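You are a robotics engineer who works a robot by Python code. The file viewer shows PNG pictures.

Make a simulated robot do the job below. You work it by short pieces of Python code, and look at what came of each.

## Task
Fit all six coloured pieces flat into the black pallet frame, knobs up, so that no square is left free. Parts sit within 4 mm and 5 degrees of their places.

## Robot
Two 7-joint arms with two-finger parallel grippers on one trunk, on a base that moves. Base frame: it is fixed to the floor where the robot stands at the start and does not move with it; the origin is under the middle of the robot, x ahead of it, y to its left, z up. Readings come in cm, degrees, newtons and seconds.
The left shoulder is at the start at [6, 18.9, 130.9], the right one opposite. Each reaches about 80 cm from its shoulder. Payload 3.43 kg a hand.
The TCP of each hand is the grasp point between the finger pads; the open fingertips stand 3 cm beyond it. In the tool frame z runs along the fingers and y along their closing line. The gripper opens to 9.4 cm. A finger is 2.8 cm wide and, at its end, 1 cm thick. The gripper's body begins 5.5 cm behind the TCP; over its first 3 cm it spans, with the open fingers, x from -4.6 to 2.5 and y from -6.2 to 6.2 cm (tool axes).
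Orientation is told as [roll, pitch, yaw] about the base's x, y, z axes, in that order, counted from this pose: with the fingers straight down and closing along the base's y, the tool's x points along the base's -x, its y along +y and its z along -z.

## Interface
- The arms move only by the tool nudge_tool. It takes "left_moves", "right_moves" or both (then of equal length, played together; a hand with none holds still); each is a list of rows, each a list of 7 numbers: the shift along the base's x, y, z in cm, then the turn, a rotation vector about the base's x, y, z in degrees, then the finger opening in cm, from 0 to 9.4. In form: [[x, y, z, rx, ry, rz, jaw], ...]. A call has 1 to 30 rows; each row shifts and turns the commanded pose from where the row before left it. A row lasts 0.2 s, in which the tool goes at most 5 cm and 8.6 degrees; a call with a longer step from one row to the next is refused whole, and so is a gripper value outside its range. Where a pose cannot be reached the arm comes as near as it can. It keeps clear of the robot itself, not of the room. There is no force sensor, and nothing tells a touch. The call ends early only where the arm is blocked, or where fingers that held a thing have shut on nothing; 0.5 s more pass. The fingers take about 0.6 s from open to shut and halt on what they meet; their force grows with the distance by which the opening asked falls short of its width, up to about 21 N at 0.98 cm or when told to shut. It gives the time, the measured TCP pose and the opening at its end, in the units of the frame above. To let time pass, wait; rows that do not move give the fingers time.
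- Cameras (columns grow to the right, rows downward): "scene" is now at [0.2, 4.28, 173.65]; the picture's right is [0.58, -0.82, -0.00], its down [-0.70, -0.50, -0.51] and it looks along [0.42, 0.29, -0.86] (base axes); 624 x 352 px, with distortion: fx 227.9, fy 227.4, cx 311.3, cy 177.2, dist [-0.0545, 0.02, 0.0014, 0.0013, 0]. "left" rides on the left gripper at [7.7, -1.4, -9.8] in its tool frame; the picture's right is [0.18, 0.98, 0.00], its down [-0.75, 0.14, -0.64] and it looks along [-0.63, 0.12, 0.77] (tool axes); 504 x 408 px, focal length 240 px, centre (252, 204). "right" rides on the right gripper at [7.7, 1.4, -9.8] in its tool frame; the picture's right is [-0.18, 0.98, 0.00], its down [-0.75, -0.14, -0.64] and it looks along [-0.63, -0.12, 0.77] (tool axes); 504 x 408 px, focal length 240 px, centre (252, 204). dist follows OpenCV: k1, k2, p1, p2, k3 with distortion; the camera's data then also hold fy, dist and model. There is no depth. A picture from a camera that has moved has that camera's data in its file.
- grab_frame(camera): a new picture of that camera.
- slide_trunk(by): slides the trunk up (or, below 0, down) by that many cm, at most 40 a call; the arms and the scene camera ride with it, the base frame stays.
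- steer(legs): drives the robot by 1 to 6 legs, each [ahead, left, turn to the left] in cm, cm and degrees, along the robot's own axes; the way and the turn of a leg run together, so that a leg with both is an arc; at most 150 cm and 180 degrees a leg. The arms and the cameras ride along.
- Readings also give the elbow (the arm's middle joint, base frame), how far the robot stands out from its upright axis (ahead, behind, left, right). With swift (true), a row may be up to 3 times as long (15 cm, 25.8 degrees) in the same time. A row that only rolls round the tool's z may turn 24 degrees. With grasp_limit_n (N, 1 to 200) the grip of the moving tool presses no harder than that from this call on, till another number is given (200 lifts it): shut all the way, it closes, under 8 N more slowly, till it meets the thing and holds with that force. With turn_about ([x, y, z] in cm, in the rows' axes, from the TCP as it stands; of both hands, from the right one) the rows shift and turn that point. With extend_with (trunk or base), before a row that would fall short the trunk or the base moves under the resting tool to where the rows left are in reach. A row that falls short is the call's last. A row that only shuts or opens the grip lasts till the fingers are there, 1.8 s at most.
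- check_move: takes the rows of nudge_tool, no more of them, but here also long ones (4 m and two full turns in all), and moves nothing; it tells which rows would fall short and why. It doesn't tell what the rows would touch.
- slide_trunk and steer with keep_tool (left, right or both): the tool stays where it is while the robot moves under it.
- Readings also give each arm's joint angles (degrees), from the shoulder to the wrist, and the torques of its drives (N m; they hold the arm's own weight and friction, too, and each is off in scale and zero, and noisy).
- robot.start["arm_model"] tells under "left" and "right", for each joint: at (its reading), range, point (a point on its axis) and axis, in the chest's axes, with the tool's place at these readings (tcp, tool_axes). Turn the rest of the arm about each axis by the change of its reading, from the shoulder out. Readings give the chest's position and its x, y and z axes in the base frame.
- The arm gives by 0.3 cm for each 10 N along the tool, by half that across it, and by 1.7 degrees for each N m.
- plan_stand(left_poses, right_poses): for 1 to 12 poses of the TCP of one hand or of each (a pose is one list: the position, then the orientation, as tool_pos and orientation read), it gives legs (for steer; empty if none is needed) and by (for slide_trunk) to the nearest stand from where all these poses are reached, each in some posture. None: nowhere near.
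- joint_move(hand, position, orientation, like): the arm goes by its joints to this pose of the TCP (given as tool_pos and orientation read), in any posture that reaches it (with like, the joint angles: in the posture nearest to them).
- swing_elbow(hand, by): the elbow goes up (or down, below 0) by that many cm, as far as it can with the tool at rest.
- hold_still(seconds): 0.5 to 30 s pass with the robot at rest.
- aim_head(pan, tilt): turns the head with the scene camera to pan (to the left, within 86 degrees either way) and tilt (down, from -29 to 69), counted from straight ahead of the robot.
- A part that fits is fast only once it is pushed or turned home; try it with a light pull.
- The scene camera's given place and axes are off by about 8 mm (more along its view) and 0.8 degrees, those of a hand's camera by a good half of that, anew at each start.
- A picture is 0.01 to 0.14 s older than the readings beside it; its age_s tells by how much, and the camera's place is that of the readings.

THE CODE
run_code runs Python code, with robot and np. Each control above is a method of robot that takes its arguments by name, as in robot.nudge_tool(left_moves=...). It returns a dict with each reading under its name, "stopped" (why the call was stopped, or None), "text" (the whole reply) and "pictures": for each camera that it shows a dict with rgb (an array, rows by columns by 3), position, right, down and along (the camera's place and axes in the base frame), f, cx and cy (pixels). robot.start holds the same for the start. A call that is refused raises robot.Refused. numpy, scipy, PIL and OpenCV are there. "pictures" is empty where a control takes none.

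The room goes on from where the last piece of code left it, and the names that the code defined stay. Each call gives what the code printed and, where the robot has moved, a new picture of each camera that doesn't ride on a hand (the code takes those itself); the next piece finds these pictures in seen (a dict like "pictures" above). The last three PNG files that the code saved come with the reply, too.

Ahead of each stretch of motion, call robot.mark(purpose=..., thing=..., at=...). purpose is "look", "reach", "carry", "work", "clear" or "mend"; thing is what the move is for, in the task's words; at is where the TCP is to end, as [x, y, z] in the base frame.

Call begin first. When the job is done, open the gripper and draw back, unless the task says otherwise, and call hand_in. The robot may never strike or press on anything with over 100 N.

Request:
begin()

```text
The code runs in /workdir/runs/start0.
clock: 0.0
left_tool_pos: [34.57, 45.79, 113.93]
left_orientation: [0.0, 0.1, 0.0]
left_grip_width: 9.42
left_joint angles: [43.5, 29.7, 10.0, 105.0, 0.0, 35.2, -43.5]
left_joint torques: [1.08, -16.28, -10.24, -3.84, -0.19, -0.13, 0.05]
left_elbow: [20.83, 33.3, 154.53]
right_tool_pos: [40.7, -27.64, 107.09]
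right_orientation: [-0.1, 0.1, 0.0]
right_grip_width: 9.4
right_joint angles: [14.3, 27.0, 27.7, 102.9, 0.0, 22.3, -14.4]
right_joint torques: [-1.38, -10.68, -5.15, -2.79, 0.24, 0.17, 0.0]
right_elbow: [27.5, -24.28, 151.47]
trunk travel left (down, up): [-88.1, 10.9]
robot x, y, heading: [-0.14, -0.28, 0.1]
stands out: [45.6, 23.0, 52.1, 33.9]
chest position: [0.07, 0.2, 130.89]
chest axes: [[1.0, 0.0, -0.0015], [0.0, 1.0, -0.0005], [0.0015, 0.0005, 1.0]]
head pan, tilt: [35.2, 59.4]
at 0 s; pictures: scene
```

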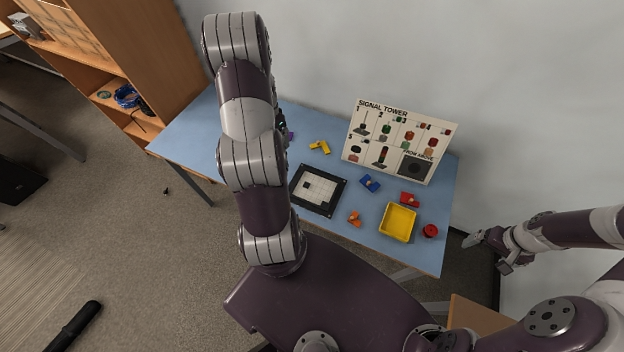

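```python
from PIL import Image
import cv2
print(robot.start.keys())
print(robot.start['text'])
P={}
for c in ['scene','left','right']:
    r=robot.grab_frame(camera=c)
    p=r['pictures'][c]; P[c]=p
    print(c,{k:v for k,v in p.items() if k!='rgb'})
def save(rgb,name,s=2,crop=None):
    im=Image.fromarray(np.asarray(rgb).astype(np.uint8))
    if crop: im=im.crop(crop)
    im=im.resize((int(im.width*s),int(im.height*s)),Image.BICUBIC); im.save(name)
save(P['scene']['rgb'],'s.png',5,(250,90,480,280))
save(P['left']['rgb'],'l.png',2)
save(P['right']['rgb'],'r.png',2)
print(robot.start['arm_model'])
```

```text
dict_keys(['stopped', 'text', 'clock', 'left_tool_pos', 'left_orientation', 'left_grip_width', 'left_joint angles', 'left_joint torques', 'left_elbow', 'right_tool_pos', 'right_orientation', 'right_grip_width', 'right_joint angles', 'right_joint torques', 'right_elbow', 'trunk travel left (down, up)', 'robot x, y, heading', 'stands out', 'chest position', 'chest axes', 'head pan, tilt', 'pictures', 'arm_model'])
clock: 0.0
left_tool_pos: [34.57, 45.79, 113.93]
left_orientation: [0.0, 0.1, 0.0]
left_grip_width: 9.42
left_joint angles: [43.5, 29.7, 10.0, 105.0, 0.0, 35.2, -43.5]
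left_joint torques: [1.08, -16.28, -10.24, -3.84, -0.19, -0.13, 0.05]
left_elbow: [20.83, 33.3, 154.53]
right_tool_pos: [40.7, -27.64, 107.09]
right_orientation: [-0.1, 0.1, 0.0]
right_grip_width: 9.4
right_joint angles: [14.3, 27.0, 27.7, 102.9, 0.0, 22.3, -14.4]
right_joint torques: [-1.38, -10.68, -5.15, -2.79, 0.24, 0.17, 0.0]
right_elbow: [27.5, -24.28, 151.47]
trunk travel left (down, up): [-88.1, 10.9]
robot x, y, heading: [-0.14, -0.28, 0.1]
stands out: [45.6, 23.0, 52.1, 33.9]
chest position: [0.07, 0.2, 130.89]
chest axes: [[1.0, 0.0, -0.0015], [0.0, 1.0, -0.0005], [0.0015, 0.0005, 1.0]]
head pan, tilt: [35.2, 59.4]
scene {'position': array([  0.2 ,   4.28, 173.65]), 'right': array([ 5.760e-01, -8.175e-01, -4.000e-04]), 'down': array([-0.7041, -0.4958, -0.5084]), 'along': array([ 0.4154,  0.2931, -0.8611]), 'f': 227.9, 'cx': 311.3, 'cy': 177.2, 'fy': 227.4, 'dist': array([-0.0545,  0.02  ,  0.0014,  0.0013,  0.    ]), 'model': 'radial', 'age_s': 0.039}
left {'position': array([ 26.76,  44.42, 123.66]), 'right': array([-1.840e-01,  9.829e-01, -3.000e-04]), 'down': array([0.7542, 0.1414, 0.6414]), 'along': array([ 0.6304,  0.1177, -0.7673]), 'f': 240.2, 'cx': 252.0, 'cy': 204.0, 'age_s': 0.044}
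right {'position': array([ 32.94, -26.28, 116.87]), 'right': array([ 1.831e-01,  9.831e-01, -7.000e-04]), 'down': array([ 0.7534, -0.1398,  0.6425]), 'along': array([ 0.6315, -0.1182, -0.7663]), 'f': 240.2, 'cx': 252.0, 'cy': 204.0, 'age_s': 0.05}
{'left': {'at': [43.48, 29.73, 10.05, 105.02, 0.02, 35.18, -43.51], 'range': [[-129.0, 129.0], [-18.0, 155.0], [-26.0, 95.0], [2.0, 147.0], [-164.0, 164.0], [-115.0, 55.0], [-172.0, 172.0]], 'point': [[5.82, 18.82, -9.94], [5.81, 18.81, 0.06], [11.5, 24.22, 13.86], [20.79, 33.04, 23.86], [26.47, 38.43, 18.8], [34.19, 45.73, 3.78], [34.2, 45.74, -3.22]], 'axis': [[-0.0015, -0.0005, 1.0], [-0.6882, 0.7256, -0.0006], [-0.6882, 0.7256, -0.0006], [-0.6882, 0.7256, -0.0006], [-0.4194, -0.3971, 0.8163], [-0.6884, 0.7253, -0.0009], [-0.0019, -0.0006, 1.0]], 'slides': [False, False, False, False, False, False, False], 'tcp': [34.22, 45.74, -16.72], 'tool_axes': [[-1.0, 0.0001, -0.0019], [0.0001, 1.0, 0.0006], [0.0019, 0.0006, -1.0]]}, 'right': {'at': [14.35, 27.04, 27.67, 102.93, 0.01, 22.33, -14.36], 'range': [[-129.0, 129.0], [-18.0, 155.0], [-26.0, 95.0], [2.0, 147.0], [-164.0, 164.0], [-115.0, 55.0], [-172.0, 172.0]], 'point': [[5.82, -18.95, -9.96], [5.81, -18.95, 0.04], [12.78, -20.75, 14.19], [27.26, -24.46, 20.55], [33.57, -26.07, 13.87], [40.37, -27.79, -3.13], [40.39, -27.79, -10.13]], 'axis': [[0.0015, 0.0005, -1.0], [0.2478, 0.9688, 0.0009], [0.2478, 0.9688, 0.0009], [0.2478, 0.9688, 0.0009], [0.3699, -0.0937, -0.9243], [0.248, 0.9688, 0.001], [0.0019, 0.0005, -1.0]], 'slides': [False, False, False, False, False, False, False], 'tcp': [40.41, -27.78, -23.63], 'tool_axes': [[-1.0, 0.0, -0.0019], [0.0, 1.0, 0.0005], [0.0019, 0.0005, -1.0]]}}
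at 0 s; pictures: s.png, l.png, r.png
```

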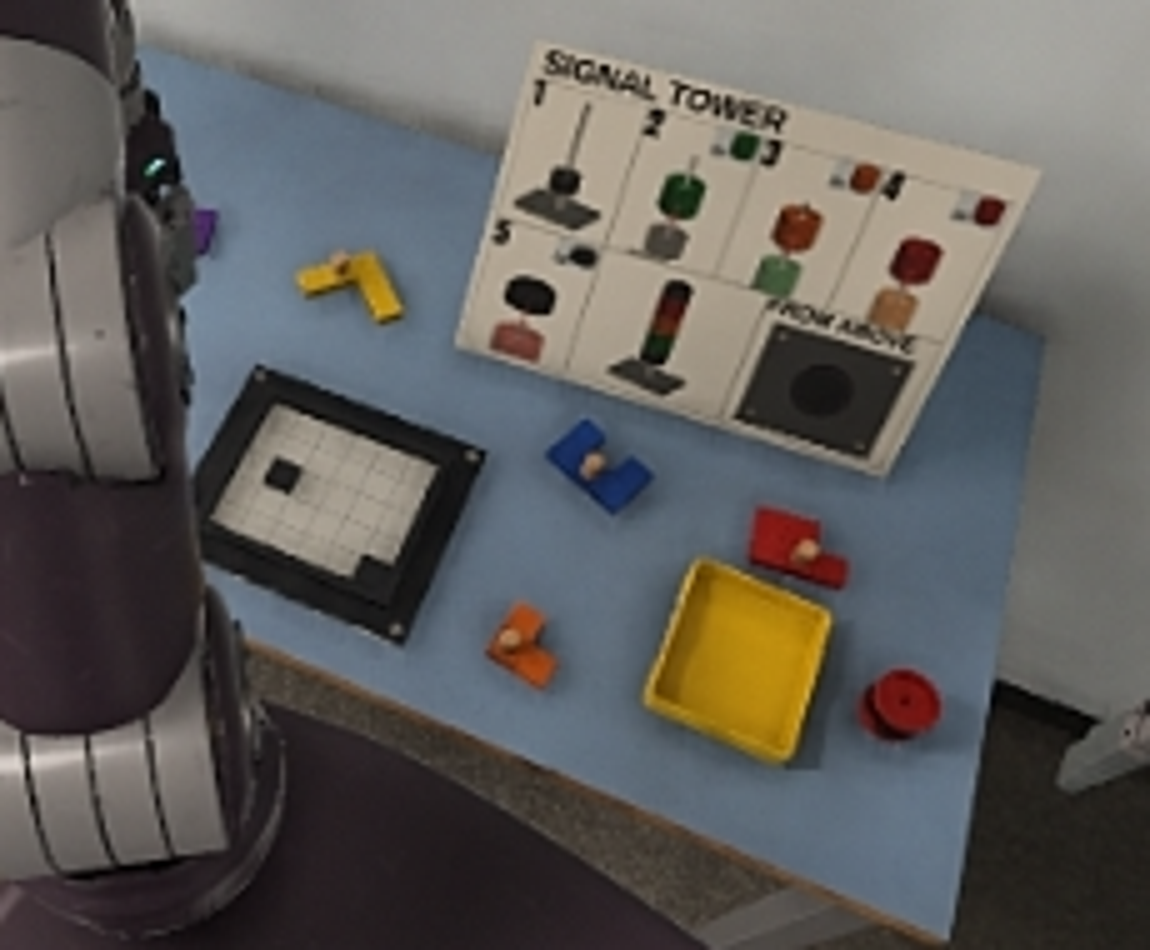

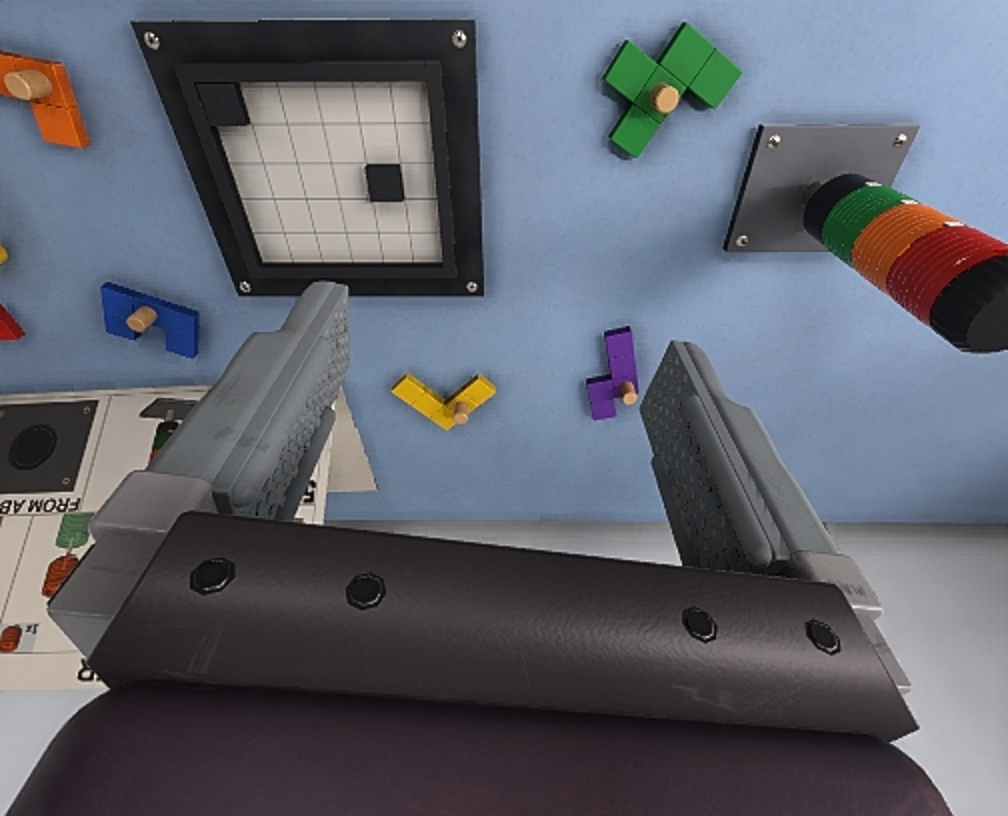

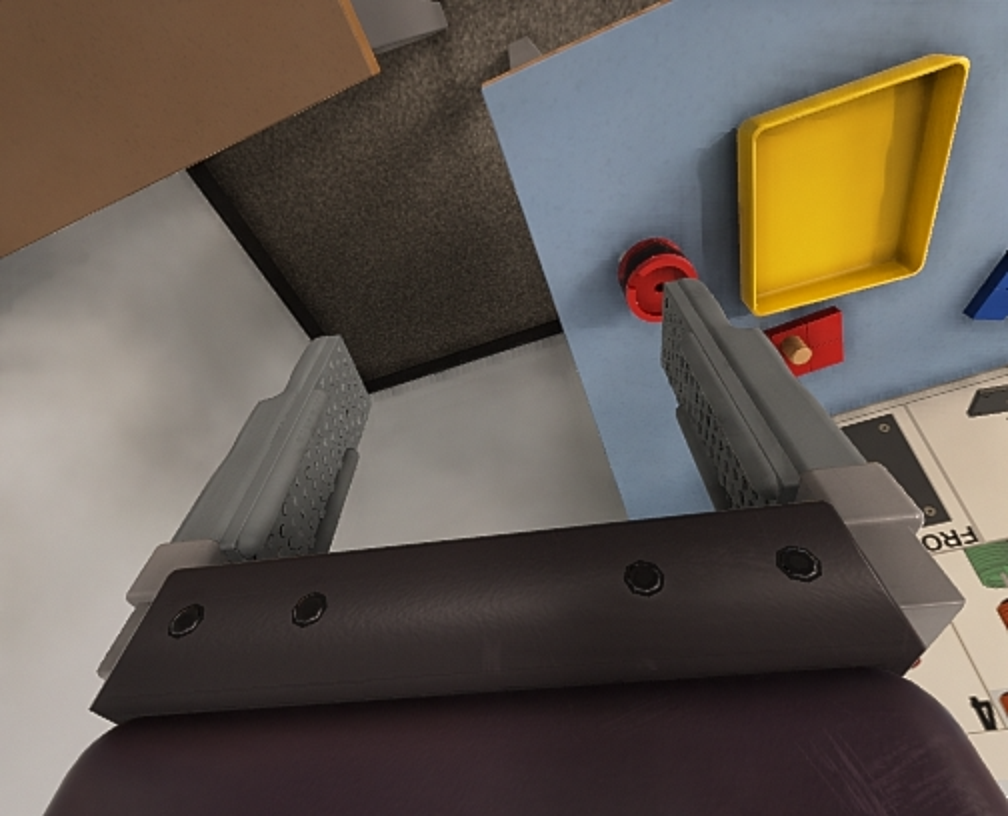

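```python
def avg(c,n=6):
    ps=[robot.grab_frame(camera=c)['pictures'][c] for i in range(n)]
    p=dict(ps[-1]); p['rgb']=np.mean([q['rgb'].astype(float) for q in ps],0)
    return p
P={c:avg(c) for c in ['scene','left','right']}
P0=P
save(P['left']['rgb'],'a.png',6,(55,0,255,160))
save(P['left']['rgb'],'b.png',5,(180,0,400,230))
save(P['left']['rgb'],'c.png',6,(0,10,120,190))
```

```text
at 0 s; pictures: a.png, b.png, c.png
```

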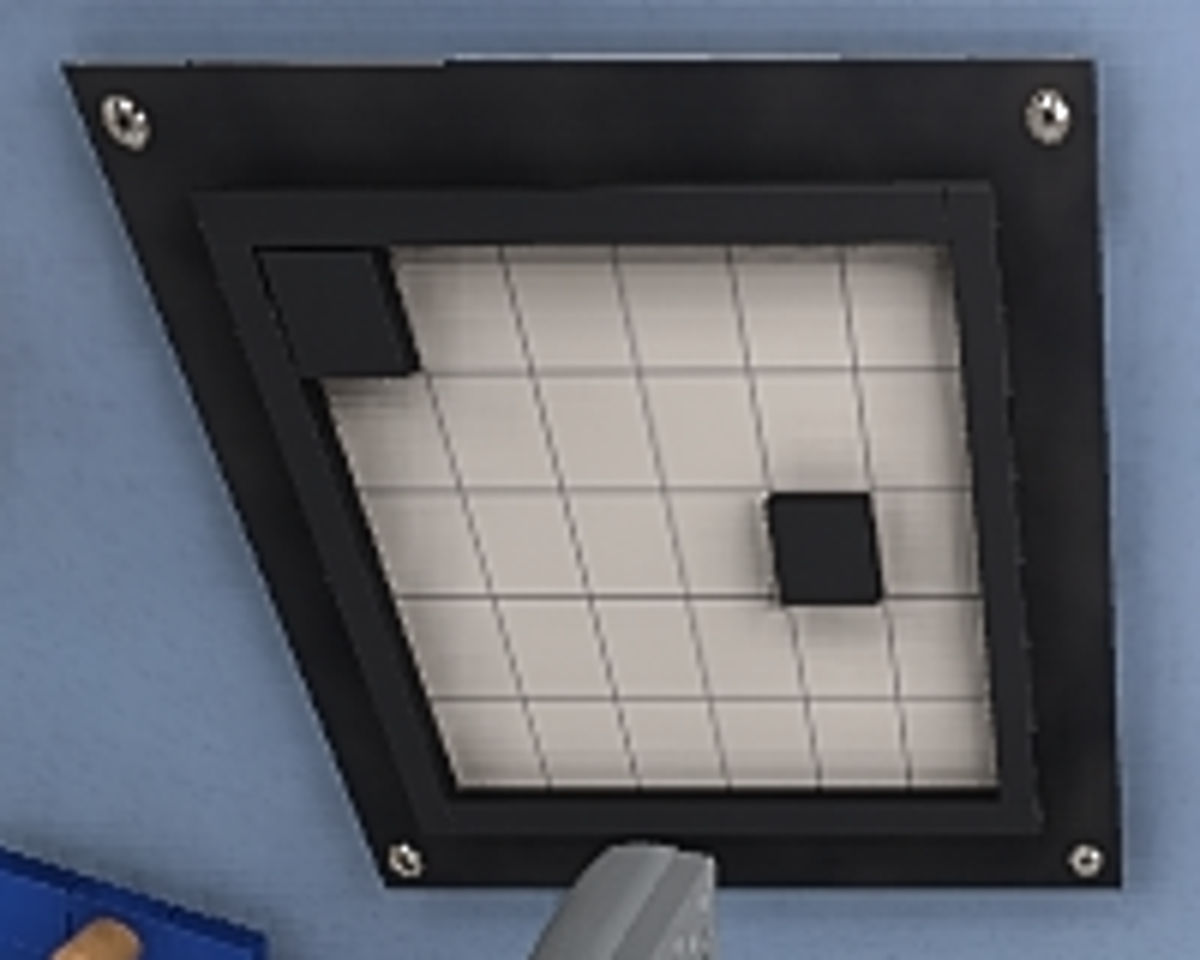

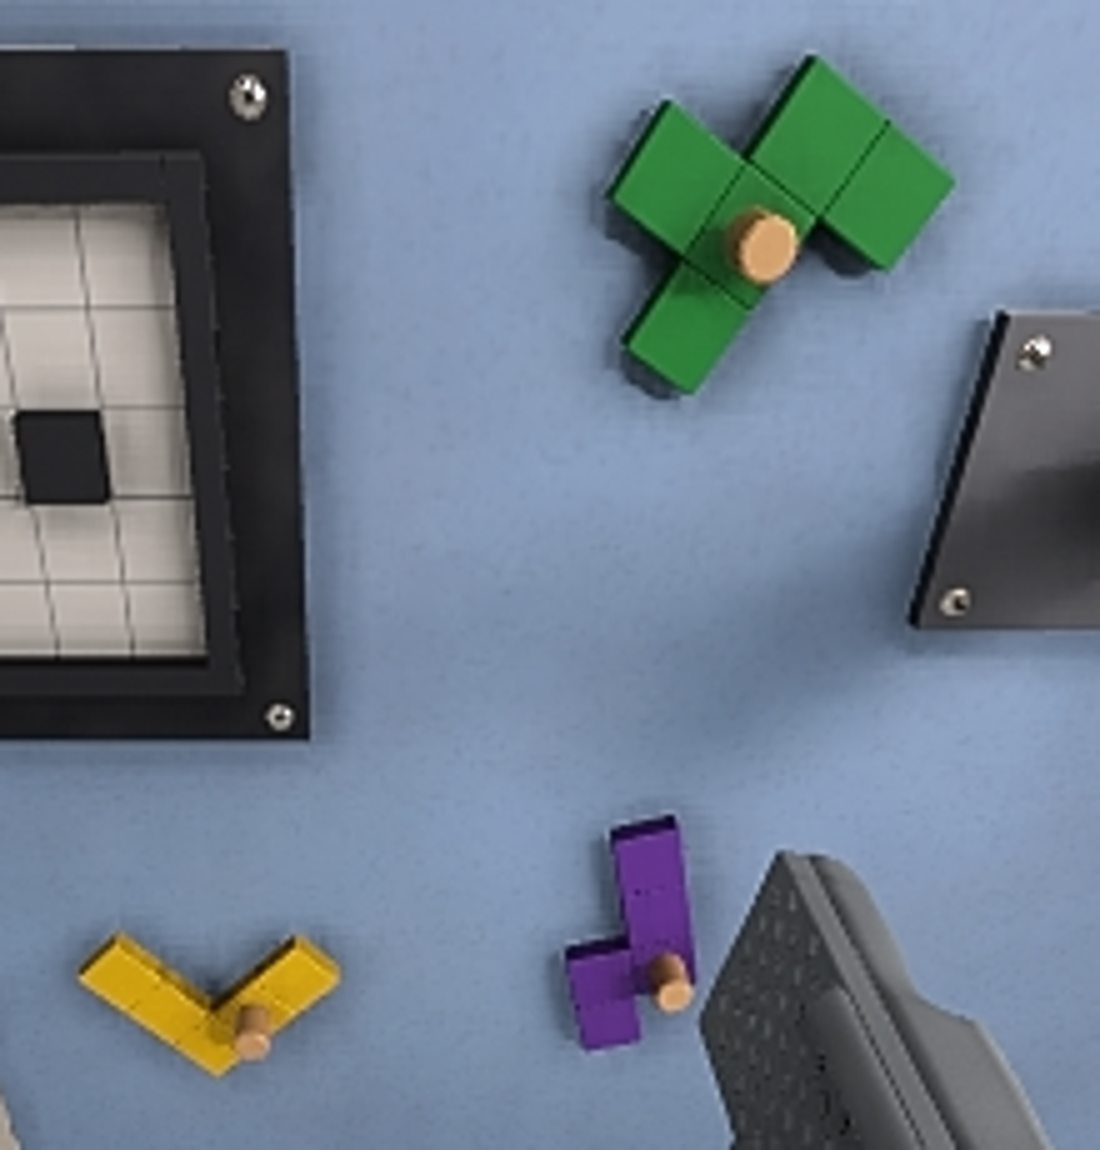

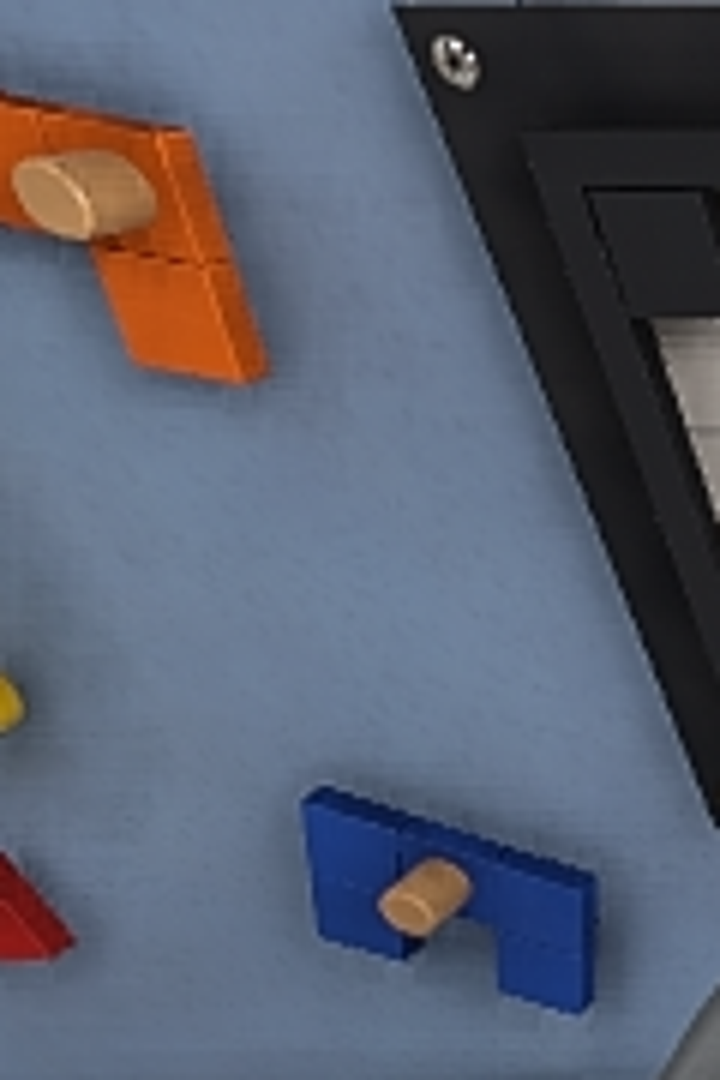

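```python
def ray(p,u,v):
    if 'dist' in p:
        K=np.array([[p['f'],0,p['cx']],[0,p['fy'],p['cy']],[0,0,1]])
        x,y=cv2.undistortPoints(np.array([[[u,v]]],float),K,np.array(p['dist']))[0,0]
    else: x,y=(u-p['cx'])/p['f'],(v-p['cy'])/p['f']
    d=x*np.array(p['right'])+y*np.array(p['down'])+np.array(p['along'])
    return np.array(p['position']),d/np.linalg.norm(d)
def proj(p,X):
    X=np.asarray(X,float)-p['position']
    z=X@p['along']; x=X@p['right']/z; y=X@p['down']/z
    if 'dist' in p:
        k1,k2,p1,p2,k3=p['dist']; r2=x*x+y*y; k=1+k1*r2+k2*r2**2+k3*r2**3
        x,y=x*k+2*p1*x*y+p2*(r2+2*x*x), y*k+p1*(r2+2*y*y)+2*p2*x*y
    return np.stack([p['cx']+p['f']*x,p['cy']+p.get('fy',p['f'])*y],-1)
def onz(p,u,v,z):
    o,d=ray(p,u,v); return o+d*(z-o[2])/d[2]
def tri(rs):
    A=np.zeros((3,3));b=np.zeros(3)
    for o,d in rs:
        M=np.eye(3)-np.outer(d,d);A+=M;b+=M@o
    X=np.linalg.solve(A,b)
    return X,[np.linalg.norm(np.cross(X-o,d)) for o,d in rs]
def uv(x,y,x0,y0,s): return (x0+x/s-0.5,y0+y/s-0.5)
np.set_printoptions(precision=3,suppress=True)
for s,l in [((260,375),(1086,860)),((473,456),(405,860)),((396,630),(126,123))]:
    print(tri([ray(P['scene'],*uv(*s,250,90,5)),ray(P['left'],*uv(*l,55,0,6))]))
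# knob tops
print('orange',tri([ray(P['scene'],*uv(509,639,250,90,5)),ray(P['left'],*uv(52,196,0,10,6))]))
print('blue',tri([ray(P['scene'],*uv(595,461,250,90,5)),ray(P['left'],*uv(407,911,0,10,6))]))
print('yellow',tri([ray(P['scene'],*uv(340,259,250,90,5)),ray(P['left'],*uv(253,1043,180,0,5))]))
print('red',tri([ray(P['scene'],*uv(808,549,250,90,5)),ray(P['right'],*uv(800,355,0,0,2))]))
def ortho(p,z,x0,x1,y0,y1,s=20):
    # picture: up = +x, left = +y
    xs=x1-(np.arange(int((x1-x0)*s))+.5)/s; ys=y1-(np.arange(int((y1-y0)*s))+.5)/s
    X,Y=np.meshgrid(xs,ys,indexing='ij')
    U=proj(p,np.stack([X,Y,np.full_like(X,z)],-1)).astype(np.float32)
    return cv2.remap(np.asarray(p['rgb']).astype(np.float32),U[...,0],U[...,1],cv2.INTER_CUBIC).clip(0,255).astype(np.uint8)
```

```text
(array([49.188, 45.094, 78.098]), [np.float64(0.31381577405602057), np.float64(0.3138157740560087)])
(array([53.131, 22.58 , 78.668]), [np.float64(0.31143888927729757), np.float64(0.3114388892773015)])
(array([33.788, 19.045, 79.17 ]), [np.float64(0.4008918834171474), np.float64(0.4008918834171483)])
orange (array([37.802, 10.278, 81.829]), [np.float64(0.25813022227333887), np.float64(0.25813022227334237)])
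blue (array([57.767, 12.467, 81.321]), [np.float64(0.2867488529951407), np.float64(0.28674885299514336)])
yellow (array([65.339, 46.243, 79.664]), [np.float64(0.14519242647637484), np.float64(0.1451924264763714)])
red (array([58.542, -7.021, 84.72 ]), [np.float64(0.2690141393713803), np.float64(0.26901413937139007)])
at 0 s; pictures: none, as the robot has not moved
```

```python
Image.fromarray(ortho(P['left'],79,20,80,-5,80,14)).save('a.png')
Image.fromarray(ortho(P['scene'],79,20,85,-25,70,12)).save('b.png')
Image.fromarray(ortho(P['right'],79,30,80,-25,25,18)).save('c.png')
```

```text
at 0 s; pictures: a.png, b.png, c.png
```

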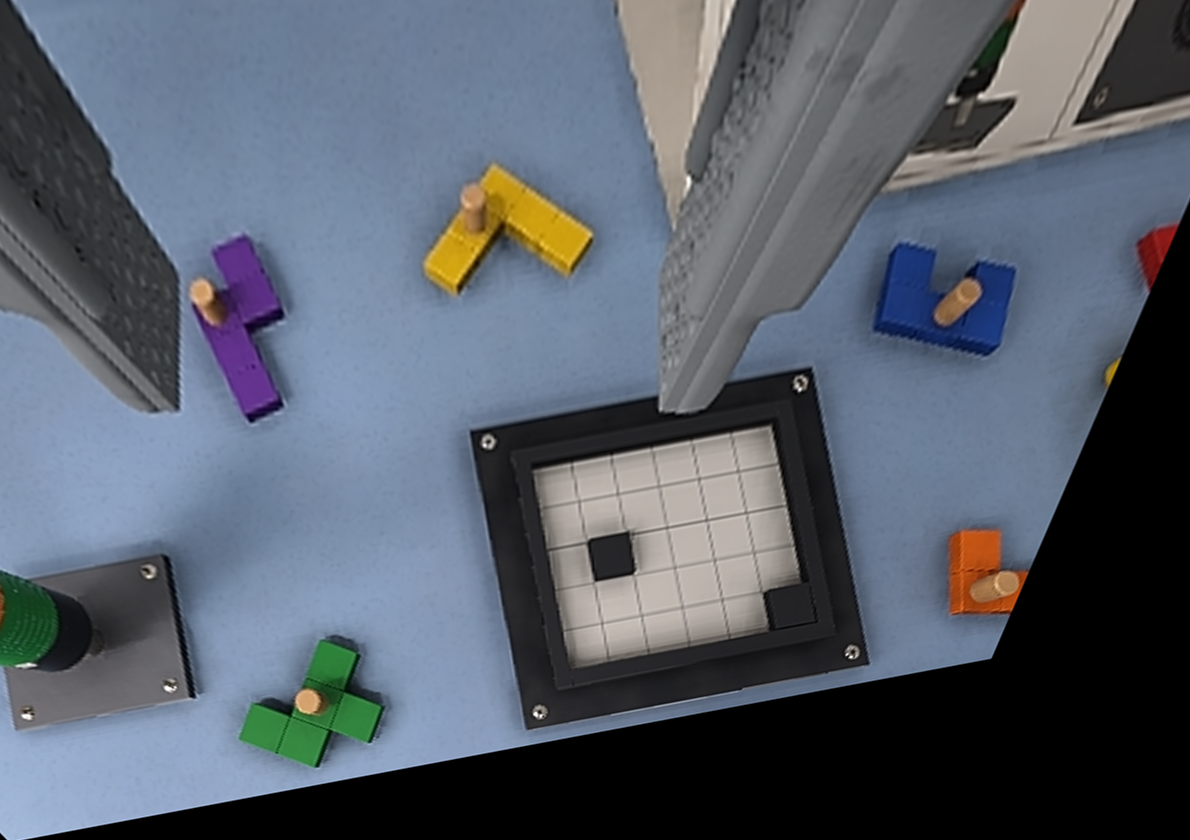

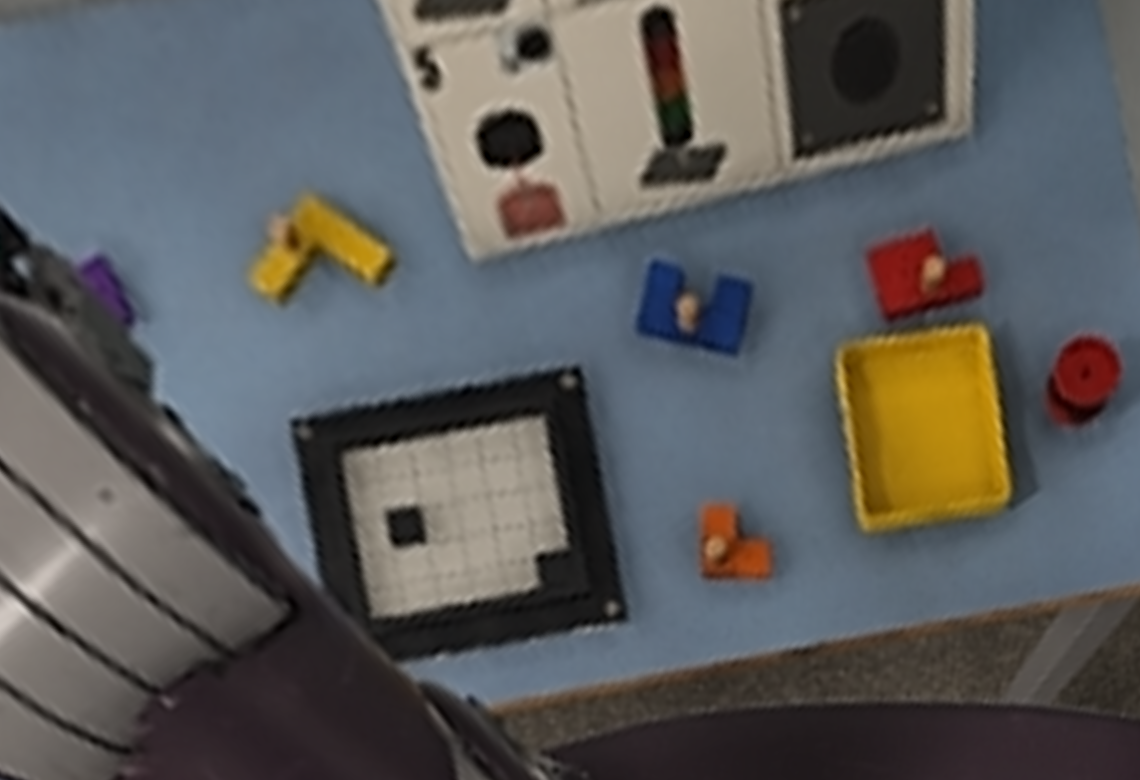

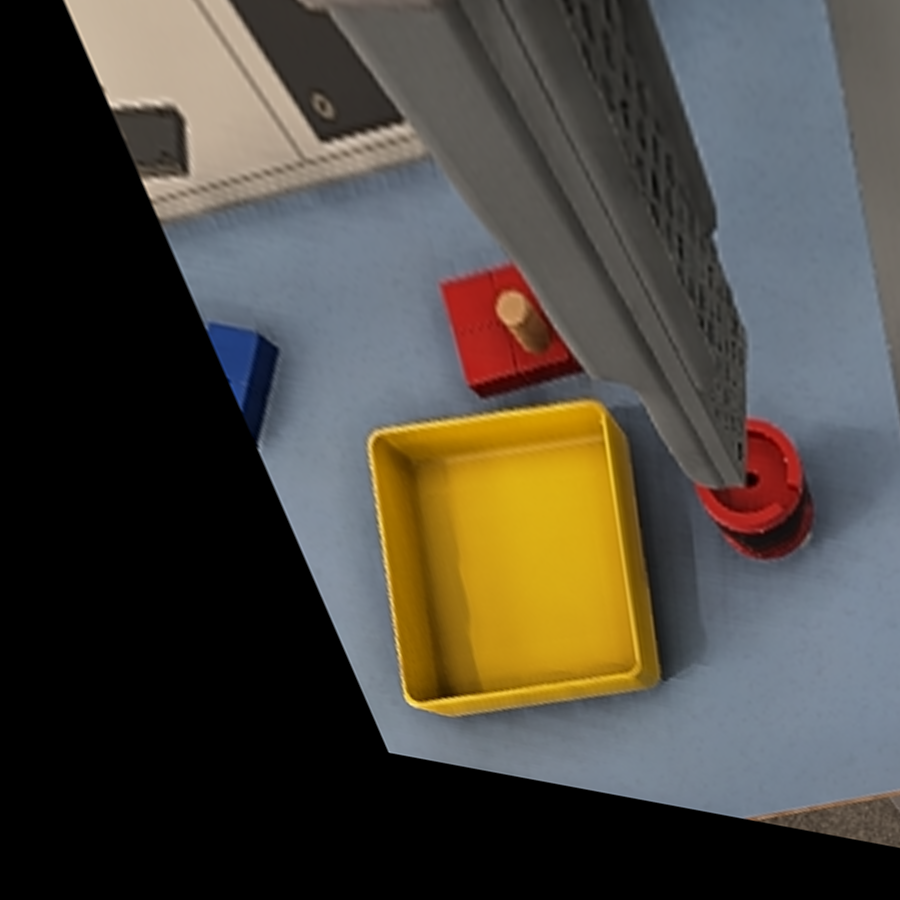

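```python
SH={'G':[(0,0),(0,1),(1,0),(0,-1),(-1,-1)],'P':[(0,0),(0,-1),(0,-2),(1,0),(1,1)],'Y':[(0,0),(0,-1),(0,1),(1,1),(2,1)],
'B':[(0,0),(-1,0),(1,0),(-1,1),(1,1)],'O':[(0,0),(0,1),(1,0)],'R':[(0,0),(-1,0),(1,0),(-1,1),(0,1)]}
free={(c,r) for c in range(6) for r in range(5)}-{(1,2),(5,0)}
def rot(s,k):
    for i in range(k): s=[(-y,x) for x,y in s]
    return s
sols=[]
def go(fr,left,cur):
    if not left: sols.append(dict(cur));return
    n=left[0]
    for k in range(4):
        s=rot(SH[n],k)
        for (c,r) in fr:
            cs={(c+x,r+y) for x,y in s}
            if cs<=fr: go(fr-cs,left[1:],cur+[(n,(c,r,k))])
go(free,list(SH),[])
for s in sols:
    print(s); g=[['#']*6 for r in range(5)]
    for n,(c,r,k) in s.items():
        for x,y in rot(SH[n],k): g[r+y][c+x]=n.lower() if (x,y)!=(0,0) else n
    print('\n'.join(' '.join(x) for x in g[::-1]))
```

```text
{'G': (4, 3, 2), 'P': (2, 0, 1), 'Y': (5, 2, 2), 'B': (2, 3, 3), 'O': (0, 0, 0), 'R': (0, 3, 3)}
r r b b g g
R r B g G y
r # b b g Y
o p p y y y
O o P p p #
at 0 s; pictures: none, as the robot has not moved
```

```python
SOL=sols[0]
S=P['scene'];L=P['left']
for n,q in dict(cyl=(97,305),cyl2=(50,350),small=(166,191),legL=(211,204),base=(262,343),base2=(250,351),legR=(385,279)).items(): print(n,onz(S,*q,0), onz(S,*q,25))
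for q in [(145,149),(440,277),(459,157)]: print('table',onz(S,*q,78))
b=onz(L,410,94,78.5);print('tower base',b)
for z in [95,100,105]: print(onz(L,495,156,z))
for q in [(341,159),(427,185)]: print('sign bot',onz(S,*q,78))
for z in [100,105,110]: print('sign top',onz(S,357,98,z),onz(S,458,124,z))
print(robot.plan_stand(left_poses=[[64,46,83,0,0,90],[57.5,64.5,83,0,0,-40],[29.6,57.3,83,0,0,90],[42,25,83,0,0,-45],[35,33,83,0,0,30]],right_poses=[[62,-7.6,83,0,0,45],[57.5,12.6,83,0,0,45],[37.8,10,83,0,0,0],[42,40,83,0,0,-45],[33,38,83,0,0,10]])['text'])
save(S['rgb'],'s.png',2.2)
```

```text
cyl [-83.657 125.108   0.   ] [-71.584 107.713  25.   ]
cyl2 [-112.509  125.049    0.   ] [-96.283 107.662  25.   ]
small [ -0.451 159.161   0.   ] [ -0.358 136.863  25.   ]
legL [ 14.345 117.047   0.   ] [ 12.308 100.812  25.   ]
base [-33.151  18.974   0.   ] [-28.349  16.859  25.   ]
base2 [-40.671  22.331   0.   ] [-34.787  19.732  25.   ]
legR [ 45.514 -27.385   0.   ] [ 38.99  -22.826  25.   ]
table [  9.005 120.97   78.   ]
table [ 38.165 -30.814  78.   ]
table [101.094 -19.33   78.   ]
tower base [33.738 74.186 78.5  ]
[36.152 79.096 95.   ]
[ 34.513  73.046 100.   ]
[ 32.875  66.997 105.   ]
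sign bot [63.972 30.654 78.   ]
sign bot [ 74.965 -11.343  78.   ]
sign top [ 84.318  36.898 100.   ] [ 96.045  -8.167 100.   ]
sign top [ 78.608  34.683 105.   ] [ 89.538  -7.322 105.   ]
sign top [ 72.897  32.469 110.   ] [ 83.031  -6.477 110.   ]
legs: [[7.5, 22.5, 0.0]]
by: -30.0
at 0 s; pictures: scene, s.png
```

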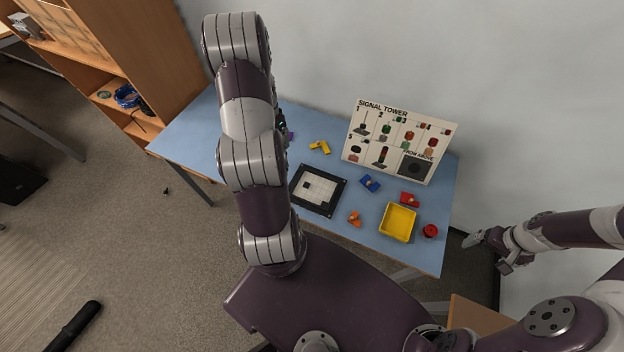

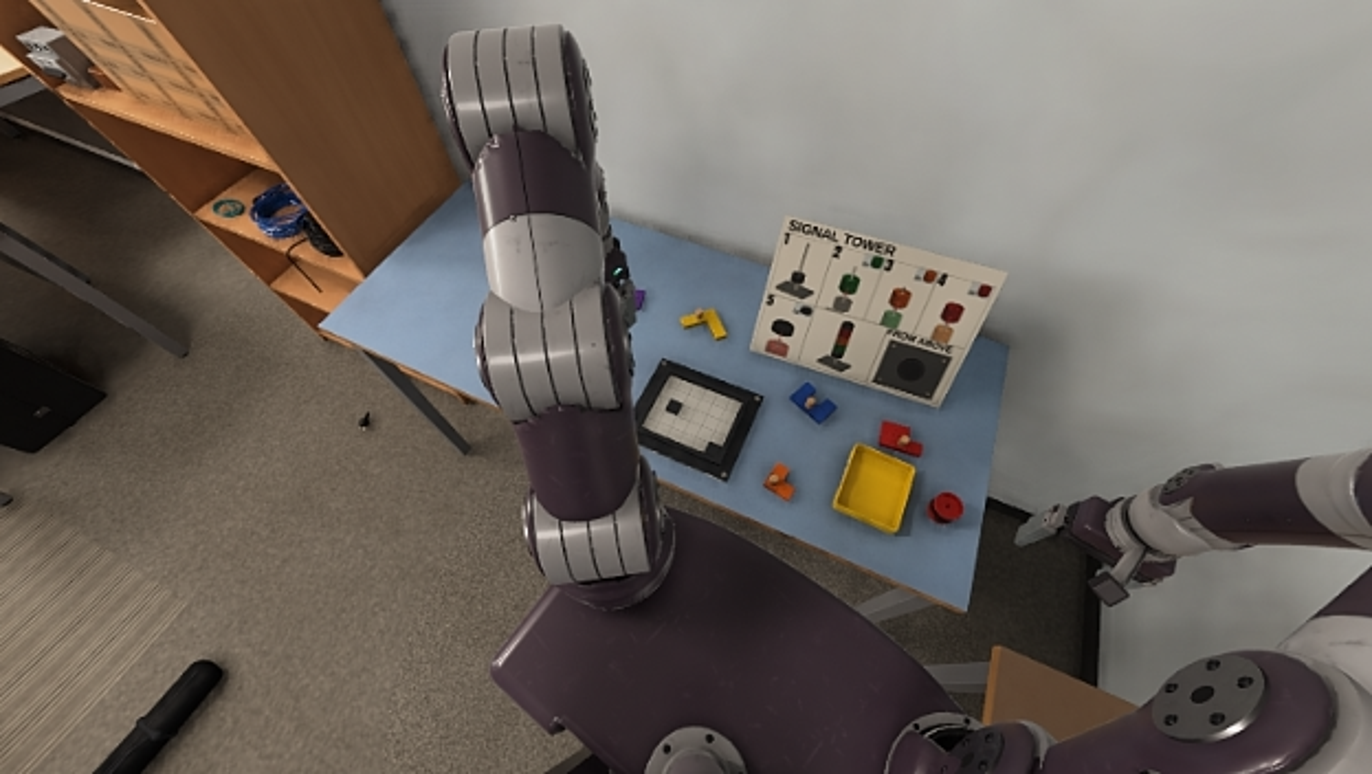

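```python
from scipy.spatial.transform import Rotation as Rot
LOG=[]
def snap(c,n=4,tag=''):
    rs=[robot.grab_frame(camera=c) for i in range(n)]
    p=dict(rs[-1]['pictures'][c]); p['rgb']=np.mean([r['pictures'][c]['rgb'].astype(float) for r in rs],0)
    p['cam']=c;p['tag']=tag;p['read']={k:v for k,v in rs[-1].items() if k not in('pictures',)}
    LOG.append(p); return p
for c in ['scene','left','right']: snap(c,6,'start')
print(LOG[-1]['read'])
robot.mark(purpose='reach',thing='coloured pieces and pallet frame',at=[42.1,68.3,113.9])
r=robot.steer(legs=[[7.5,22.5,0]])
print(r['text']); last=r
P={c:snap(c,6,'stand') for c in ['scene','left','right']}
save(P['left']['rgb'],'l.png',2);save(P['right']['rgb'],'r.png',2)
```

```text
{'stopped': None, 'text': 'taken', 'taken': ''}
clock: 2.4
left_tool_pos: [42.21, 68.47, 113.82]
left_orientation: [-0.1, 0.1, -0.2]
left_grip_width: 9.42
left_joint angles: [43.5, 29.8, 10.0, 104.9, 0.0, 35.3, -43.5]
left_joint torques: [1.33, -17.18, -9.95, -3.63, -0.2, -0.19, 0.0]
left_elbow: [28.62, 55.66, 154.48]
right_tool_pos: [48.15, -5.04, 107.05]
right_orientation: [-0.1, 0.0, -0.2]
right_grip_width: 9.4
right_joint angles: [14.3, 27.0, 27.6, 102.9, -0.1, 22.5, -14.2]
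right_joint torques: [-0.95, -11.13, -4.83, -2.56, 0.3, 0.1, -0.02]
right_elbow: [34.9, -1.71, 151.53]
trunk travel left (down, up): [-88.1, 10.9]
robot x, y, heading: [7.86, 22.36, 0.0]
stands out: [45.7, 25.5, 52.1, 33.8]
chest position: [7.72, 22.8, 130.72]
chest axes: [[1.0, -0.0034, -0.0016], [0.0034, 1.0, -0.0009], [0.0016, 0.0009, 1.0]]
head pan, tilt: [35.2, 59.4]
at 2 s; pictures: scene, l.png, r.png
```

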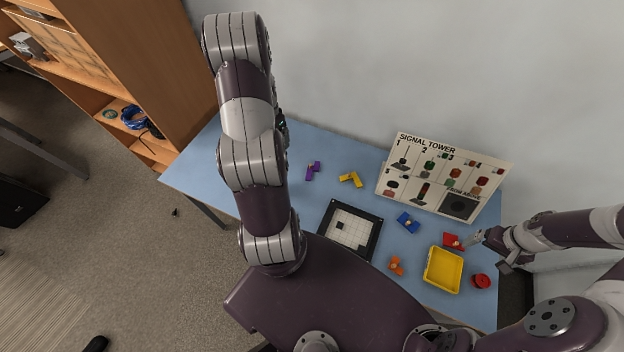

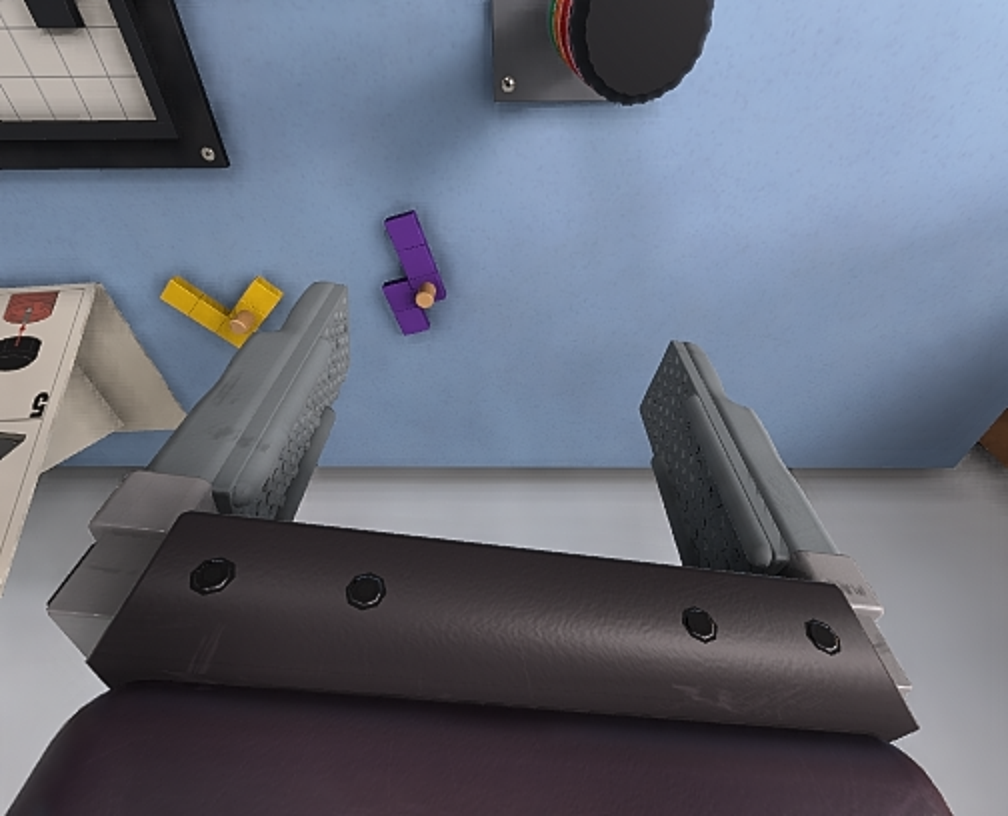

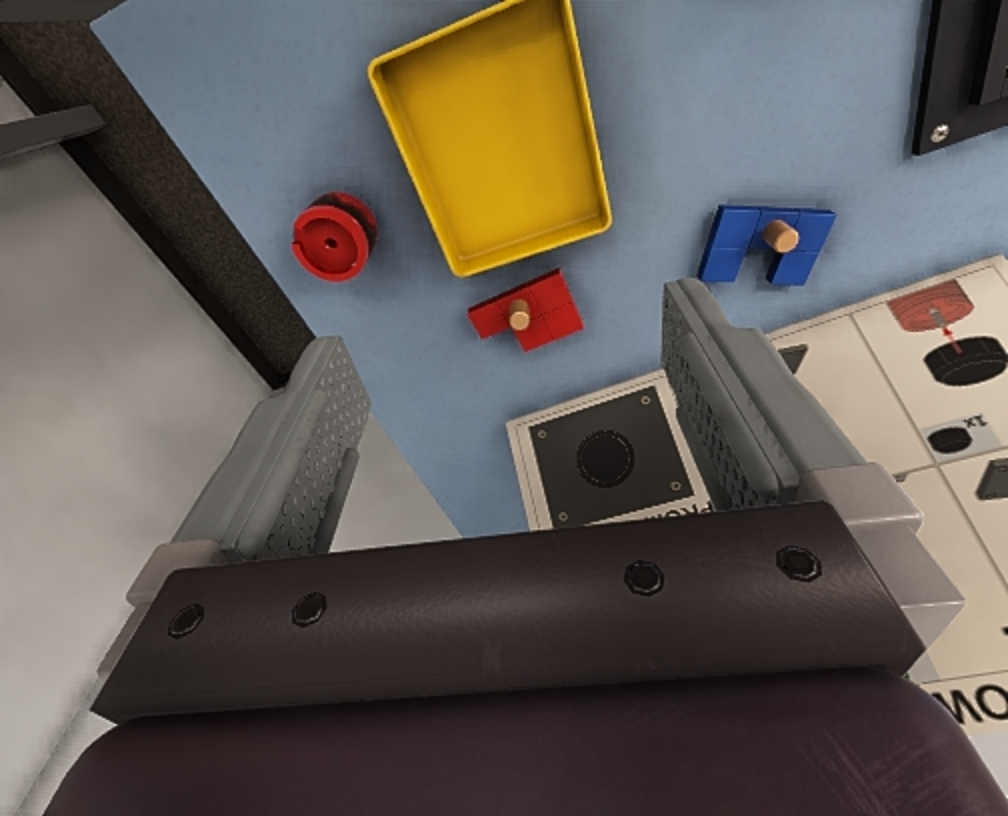

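```python
for p in LOG: p['read']=robot.start if p['tag']=='start' else last
def snap(c,n=4,tag=''):
    rs=[robot.grab_frame(camera=c) for i in range(n)]
    p=dict(rs[-1]['pictures'][c]); p['rgb']=np.mean([r['pictures'][c]['rgb'].astype(float) for r in rs],0)
    p['cam']=c;p['tag']=tag;p['read']={k:v for k,v in last.items() if k not in('pictures',)}
    LOG.append(p); return p
R0=np.diag([-1.,1,-1])
def toolR(o): return Rot.from_euler('xyz',o,degrees=True).as_matrix()@R0
for p in LOG:
    c=p['cam']
    if c=='scene': continue
    Rt=toolR(p['read'][c+'_orientation']); t=np.array(p['read'][c+'_tool_pos'])
    print(c,Rt.T@(p['position']-t)); print(np.round(Rt.T@np.stack([p['right'],p['down'],p['along']],1),4).T.tolist())
L0,L1,R_0,R_1=LOG[1],LOG[4],LOG[2],LOG[5]
print('screw',tri([ray(L0,*uv(1086,860,55,0,6)),ray(L1,*uv(208,154,0,0,2))]))
print('yknob',tri([ray(L0,*uv(253,1043,180,0,5)),ray(L1,*uv(239,325,0,0,2))]))
print('pknob',tri([ray(L0,*uv(675,995,180,0,5)),ray(L1,*uv(425,299,0,0,2))]))
print('rknob',tri([ray(R_0,*uv(801,356,0,0,2)),ray(R_1,*uv(520,321,0,0,2))]))
print('bknob',tri([ray(L0,*uv(407,911,0,10,6)),ray(R_1,*uv(786,240,0,0,2))]))
print('rcorner',tri([ray(R_0,*uv(844,359,0,0,2)),ray(R_1,*uv(583,328,0,0,2))]))
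save(R_1['rgb'],'a.png',10,(335,85,435,160));save(R_1['rgb'],'b.png',10,(220,120,310,185));save(L1['rgb'],'c.png',8,(0,0,130,100))
```

```text
left [ 7.827 -1.37  -9.716]
[[0.184, 0.9829, 0.0006], [-0.7531, 0.1414, -0.6427], [-0.6317, 0.1177, 0.7662]]
right [ 7.777  1.343 -9.769]
[[-0.1831, 0.9831, -0.0013], [-0.7523, -0.1409, -0.6436], [-0.6328, -0.1169, 0.7654]]
left [ 7.763 -1.384 -9.994]
[[0.1838, 0.983, -0.0009], [-0.7547, 0.1406, -0.6409], [-0.6298, 0.1184, 0.7676]]
right [ 7.755  1.306 -9.792]
[[-0.1843, 0.9829, 0.001], [-0.7557, -0.141, -0.6397], [-0.6285, -0.1186, 0.7687]]
screw (array([47.627, 45.064, 80.68 ]), [np.float64(0.03583056223827995), np.float64(0.03583056223826538)])
yknob (array([62.15 , 46.068, 83.042]), [np.float64(0.04523370004854347), np.float64(0.04523370004853133)])
pknob (array([55.99 , 63.553, 83.24 ]), [np.float64(0.013194457869371833), np.float64(0.013194457869371165)])
rknob (array([59.222, -6.19 , 83.411]), [np.float64(0.10733096471779562), np.float64(0.10733096471779971)])
bknob (array([56.541, 13.542, 82.654]), [np.float64(0.07430570102955875), np.float64(0.07430570102958678)])
rcorner (array([61.873, -1.221, 81.464]), [np.float64(0.03575075865539106), np.float64(0.03575075865535822)])
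at 2 s; pictures: a.png, b.png, c.png
```

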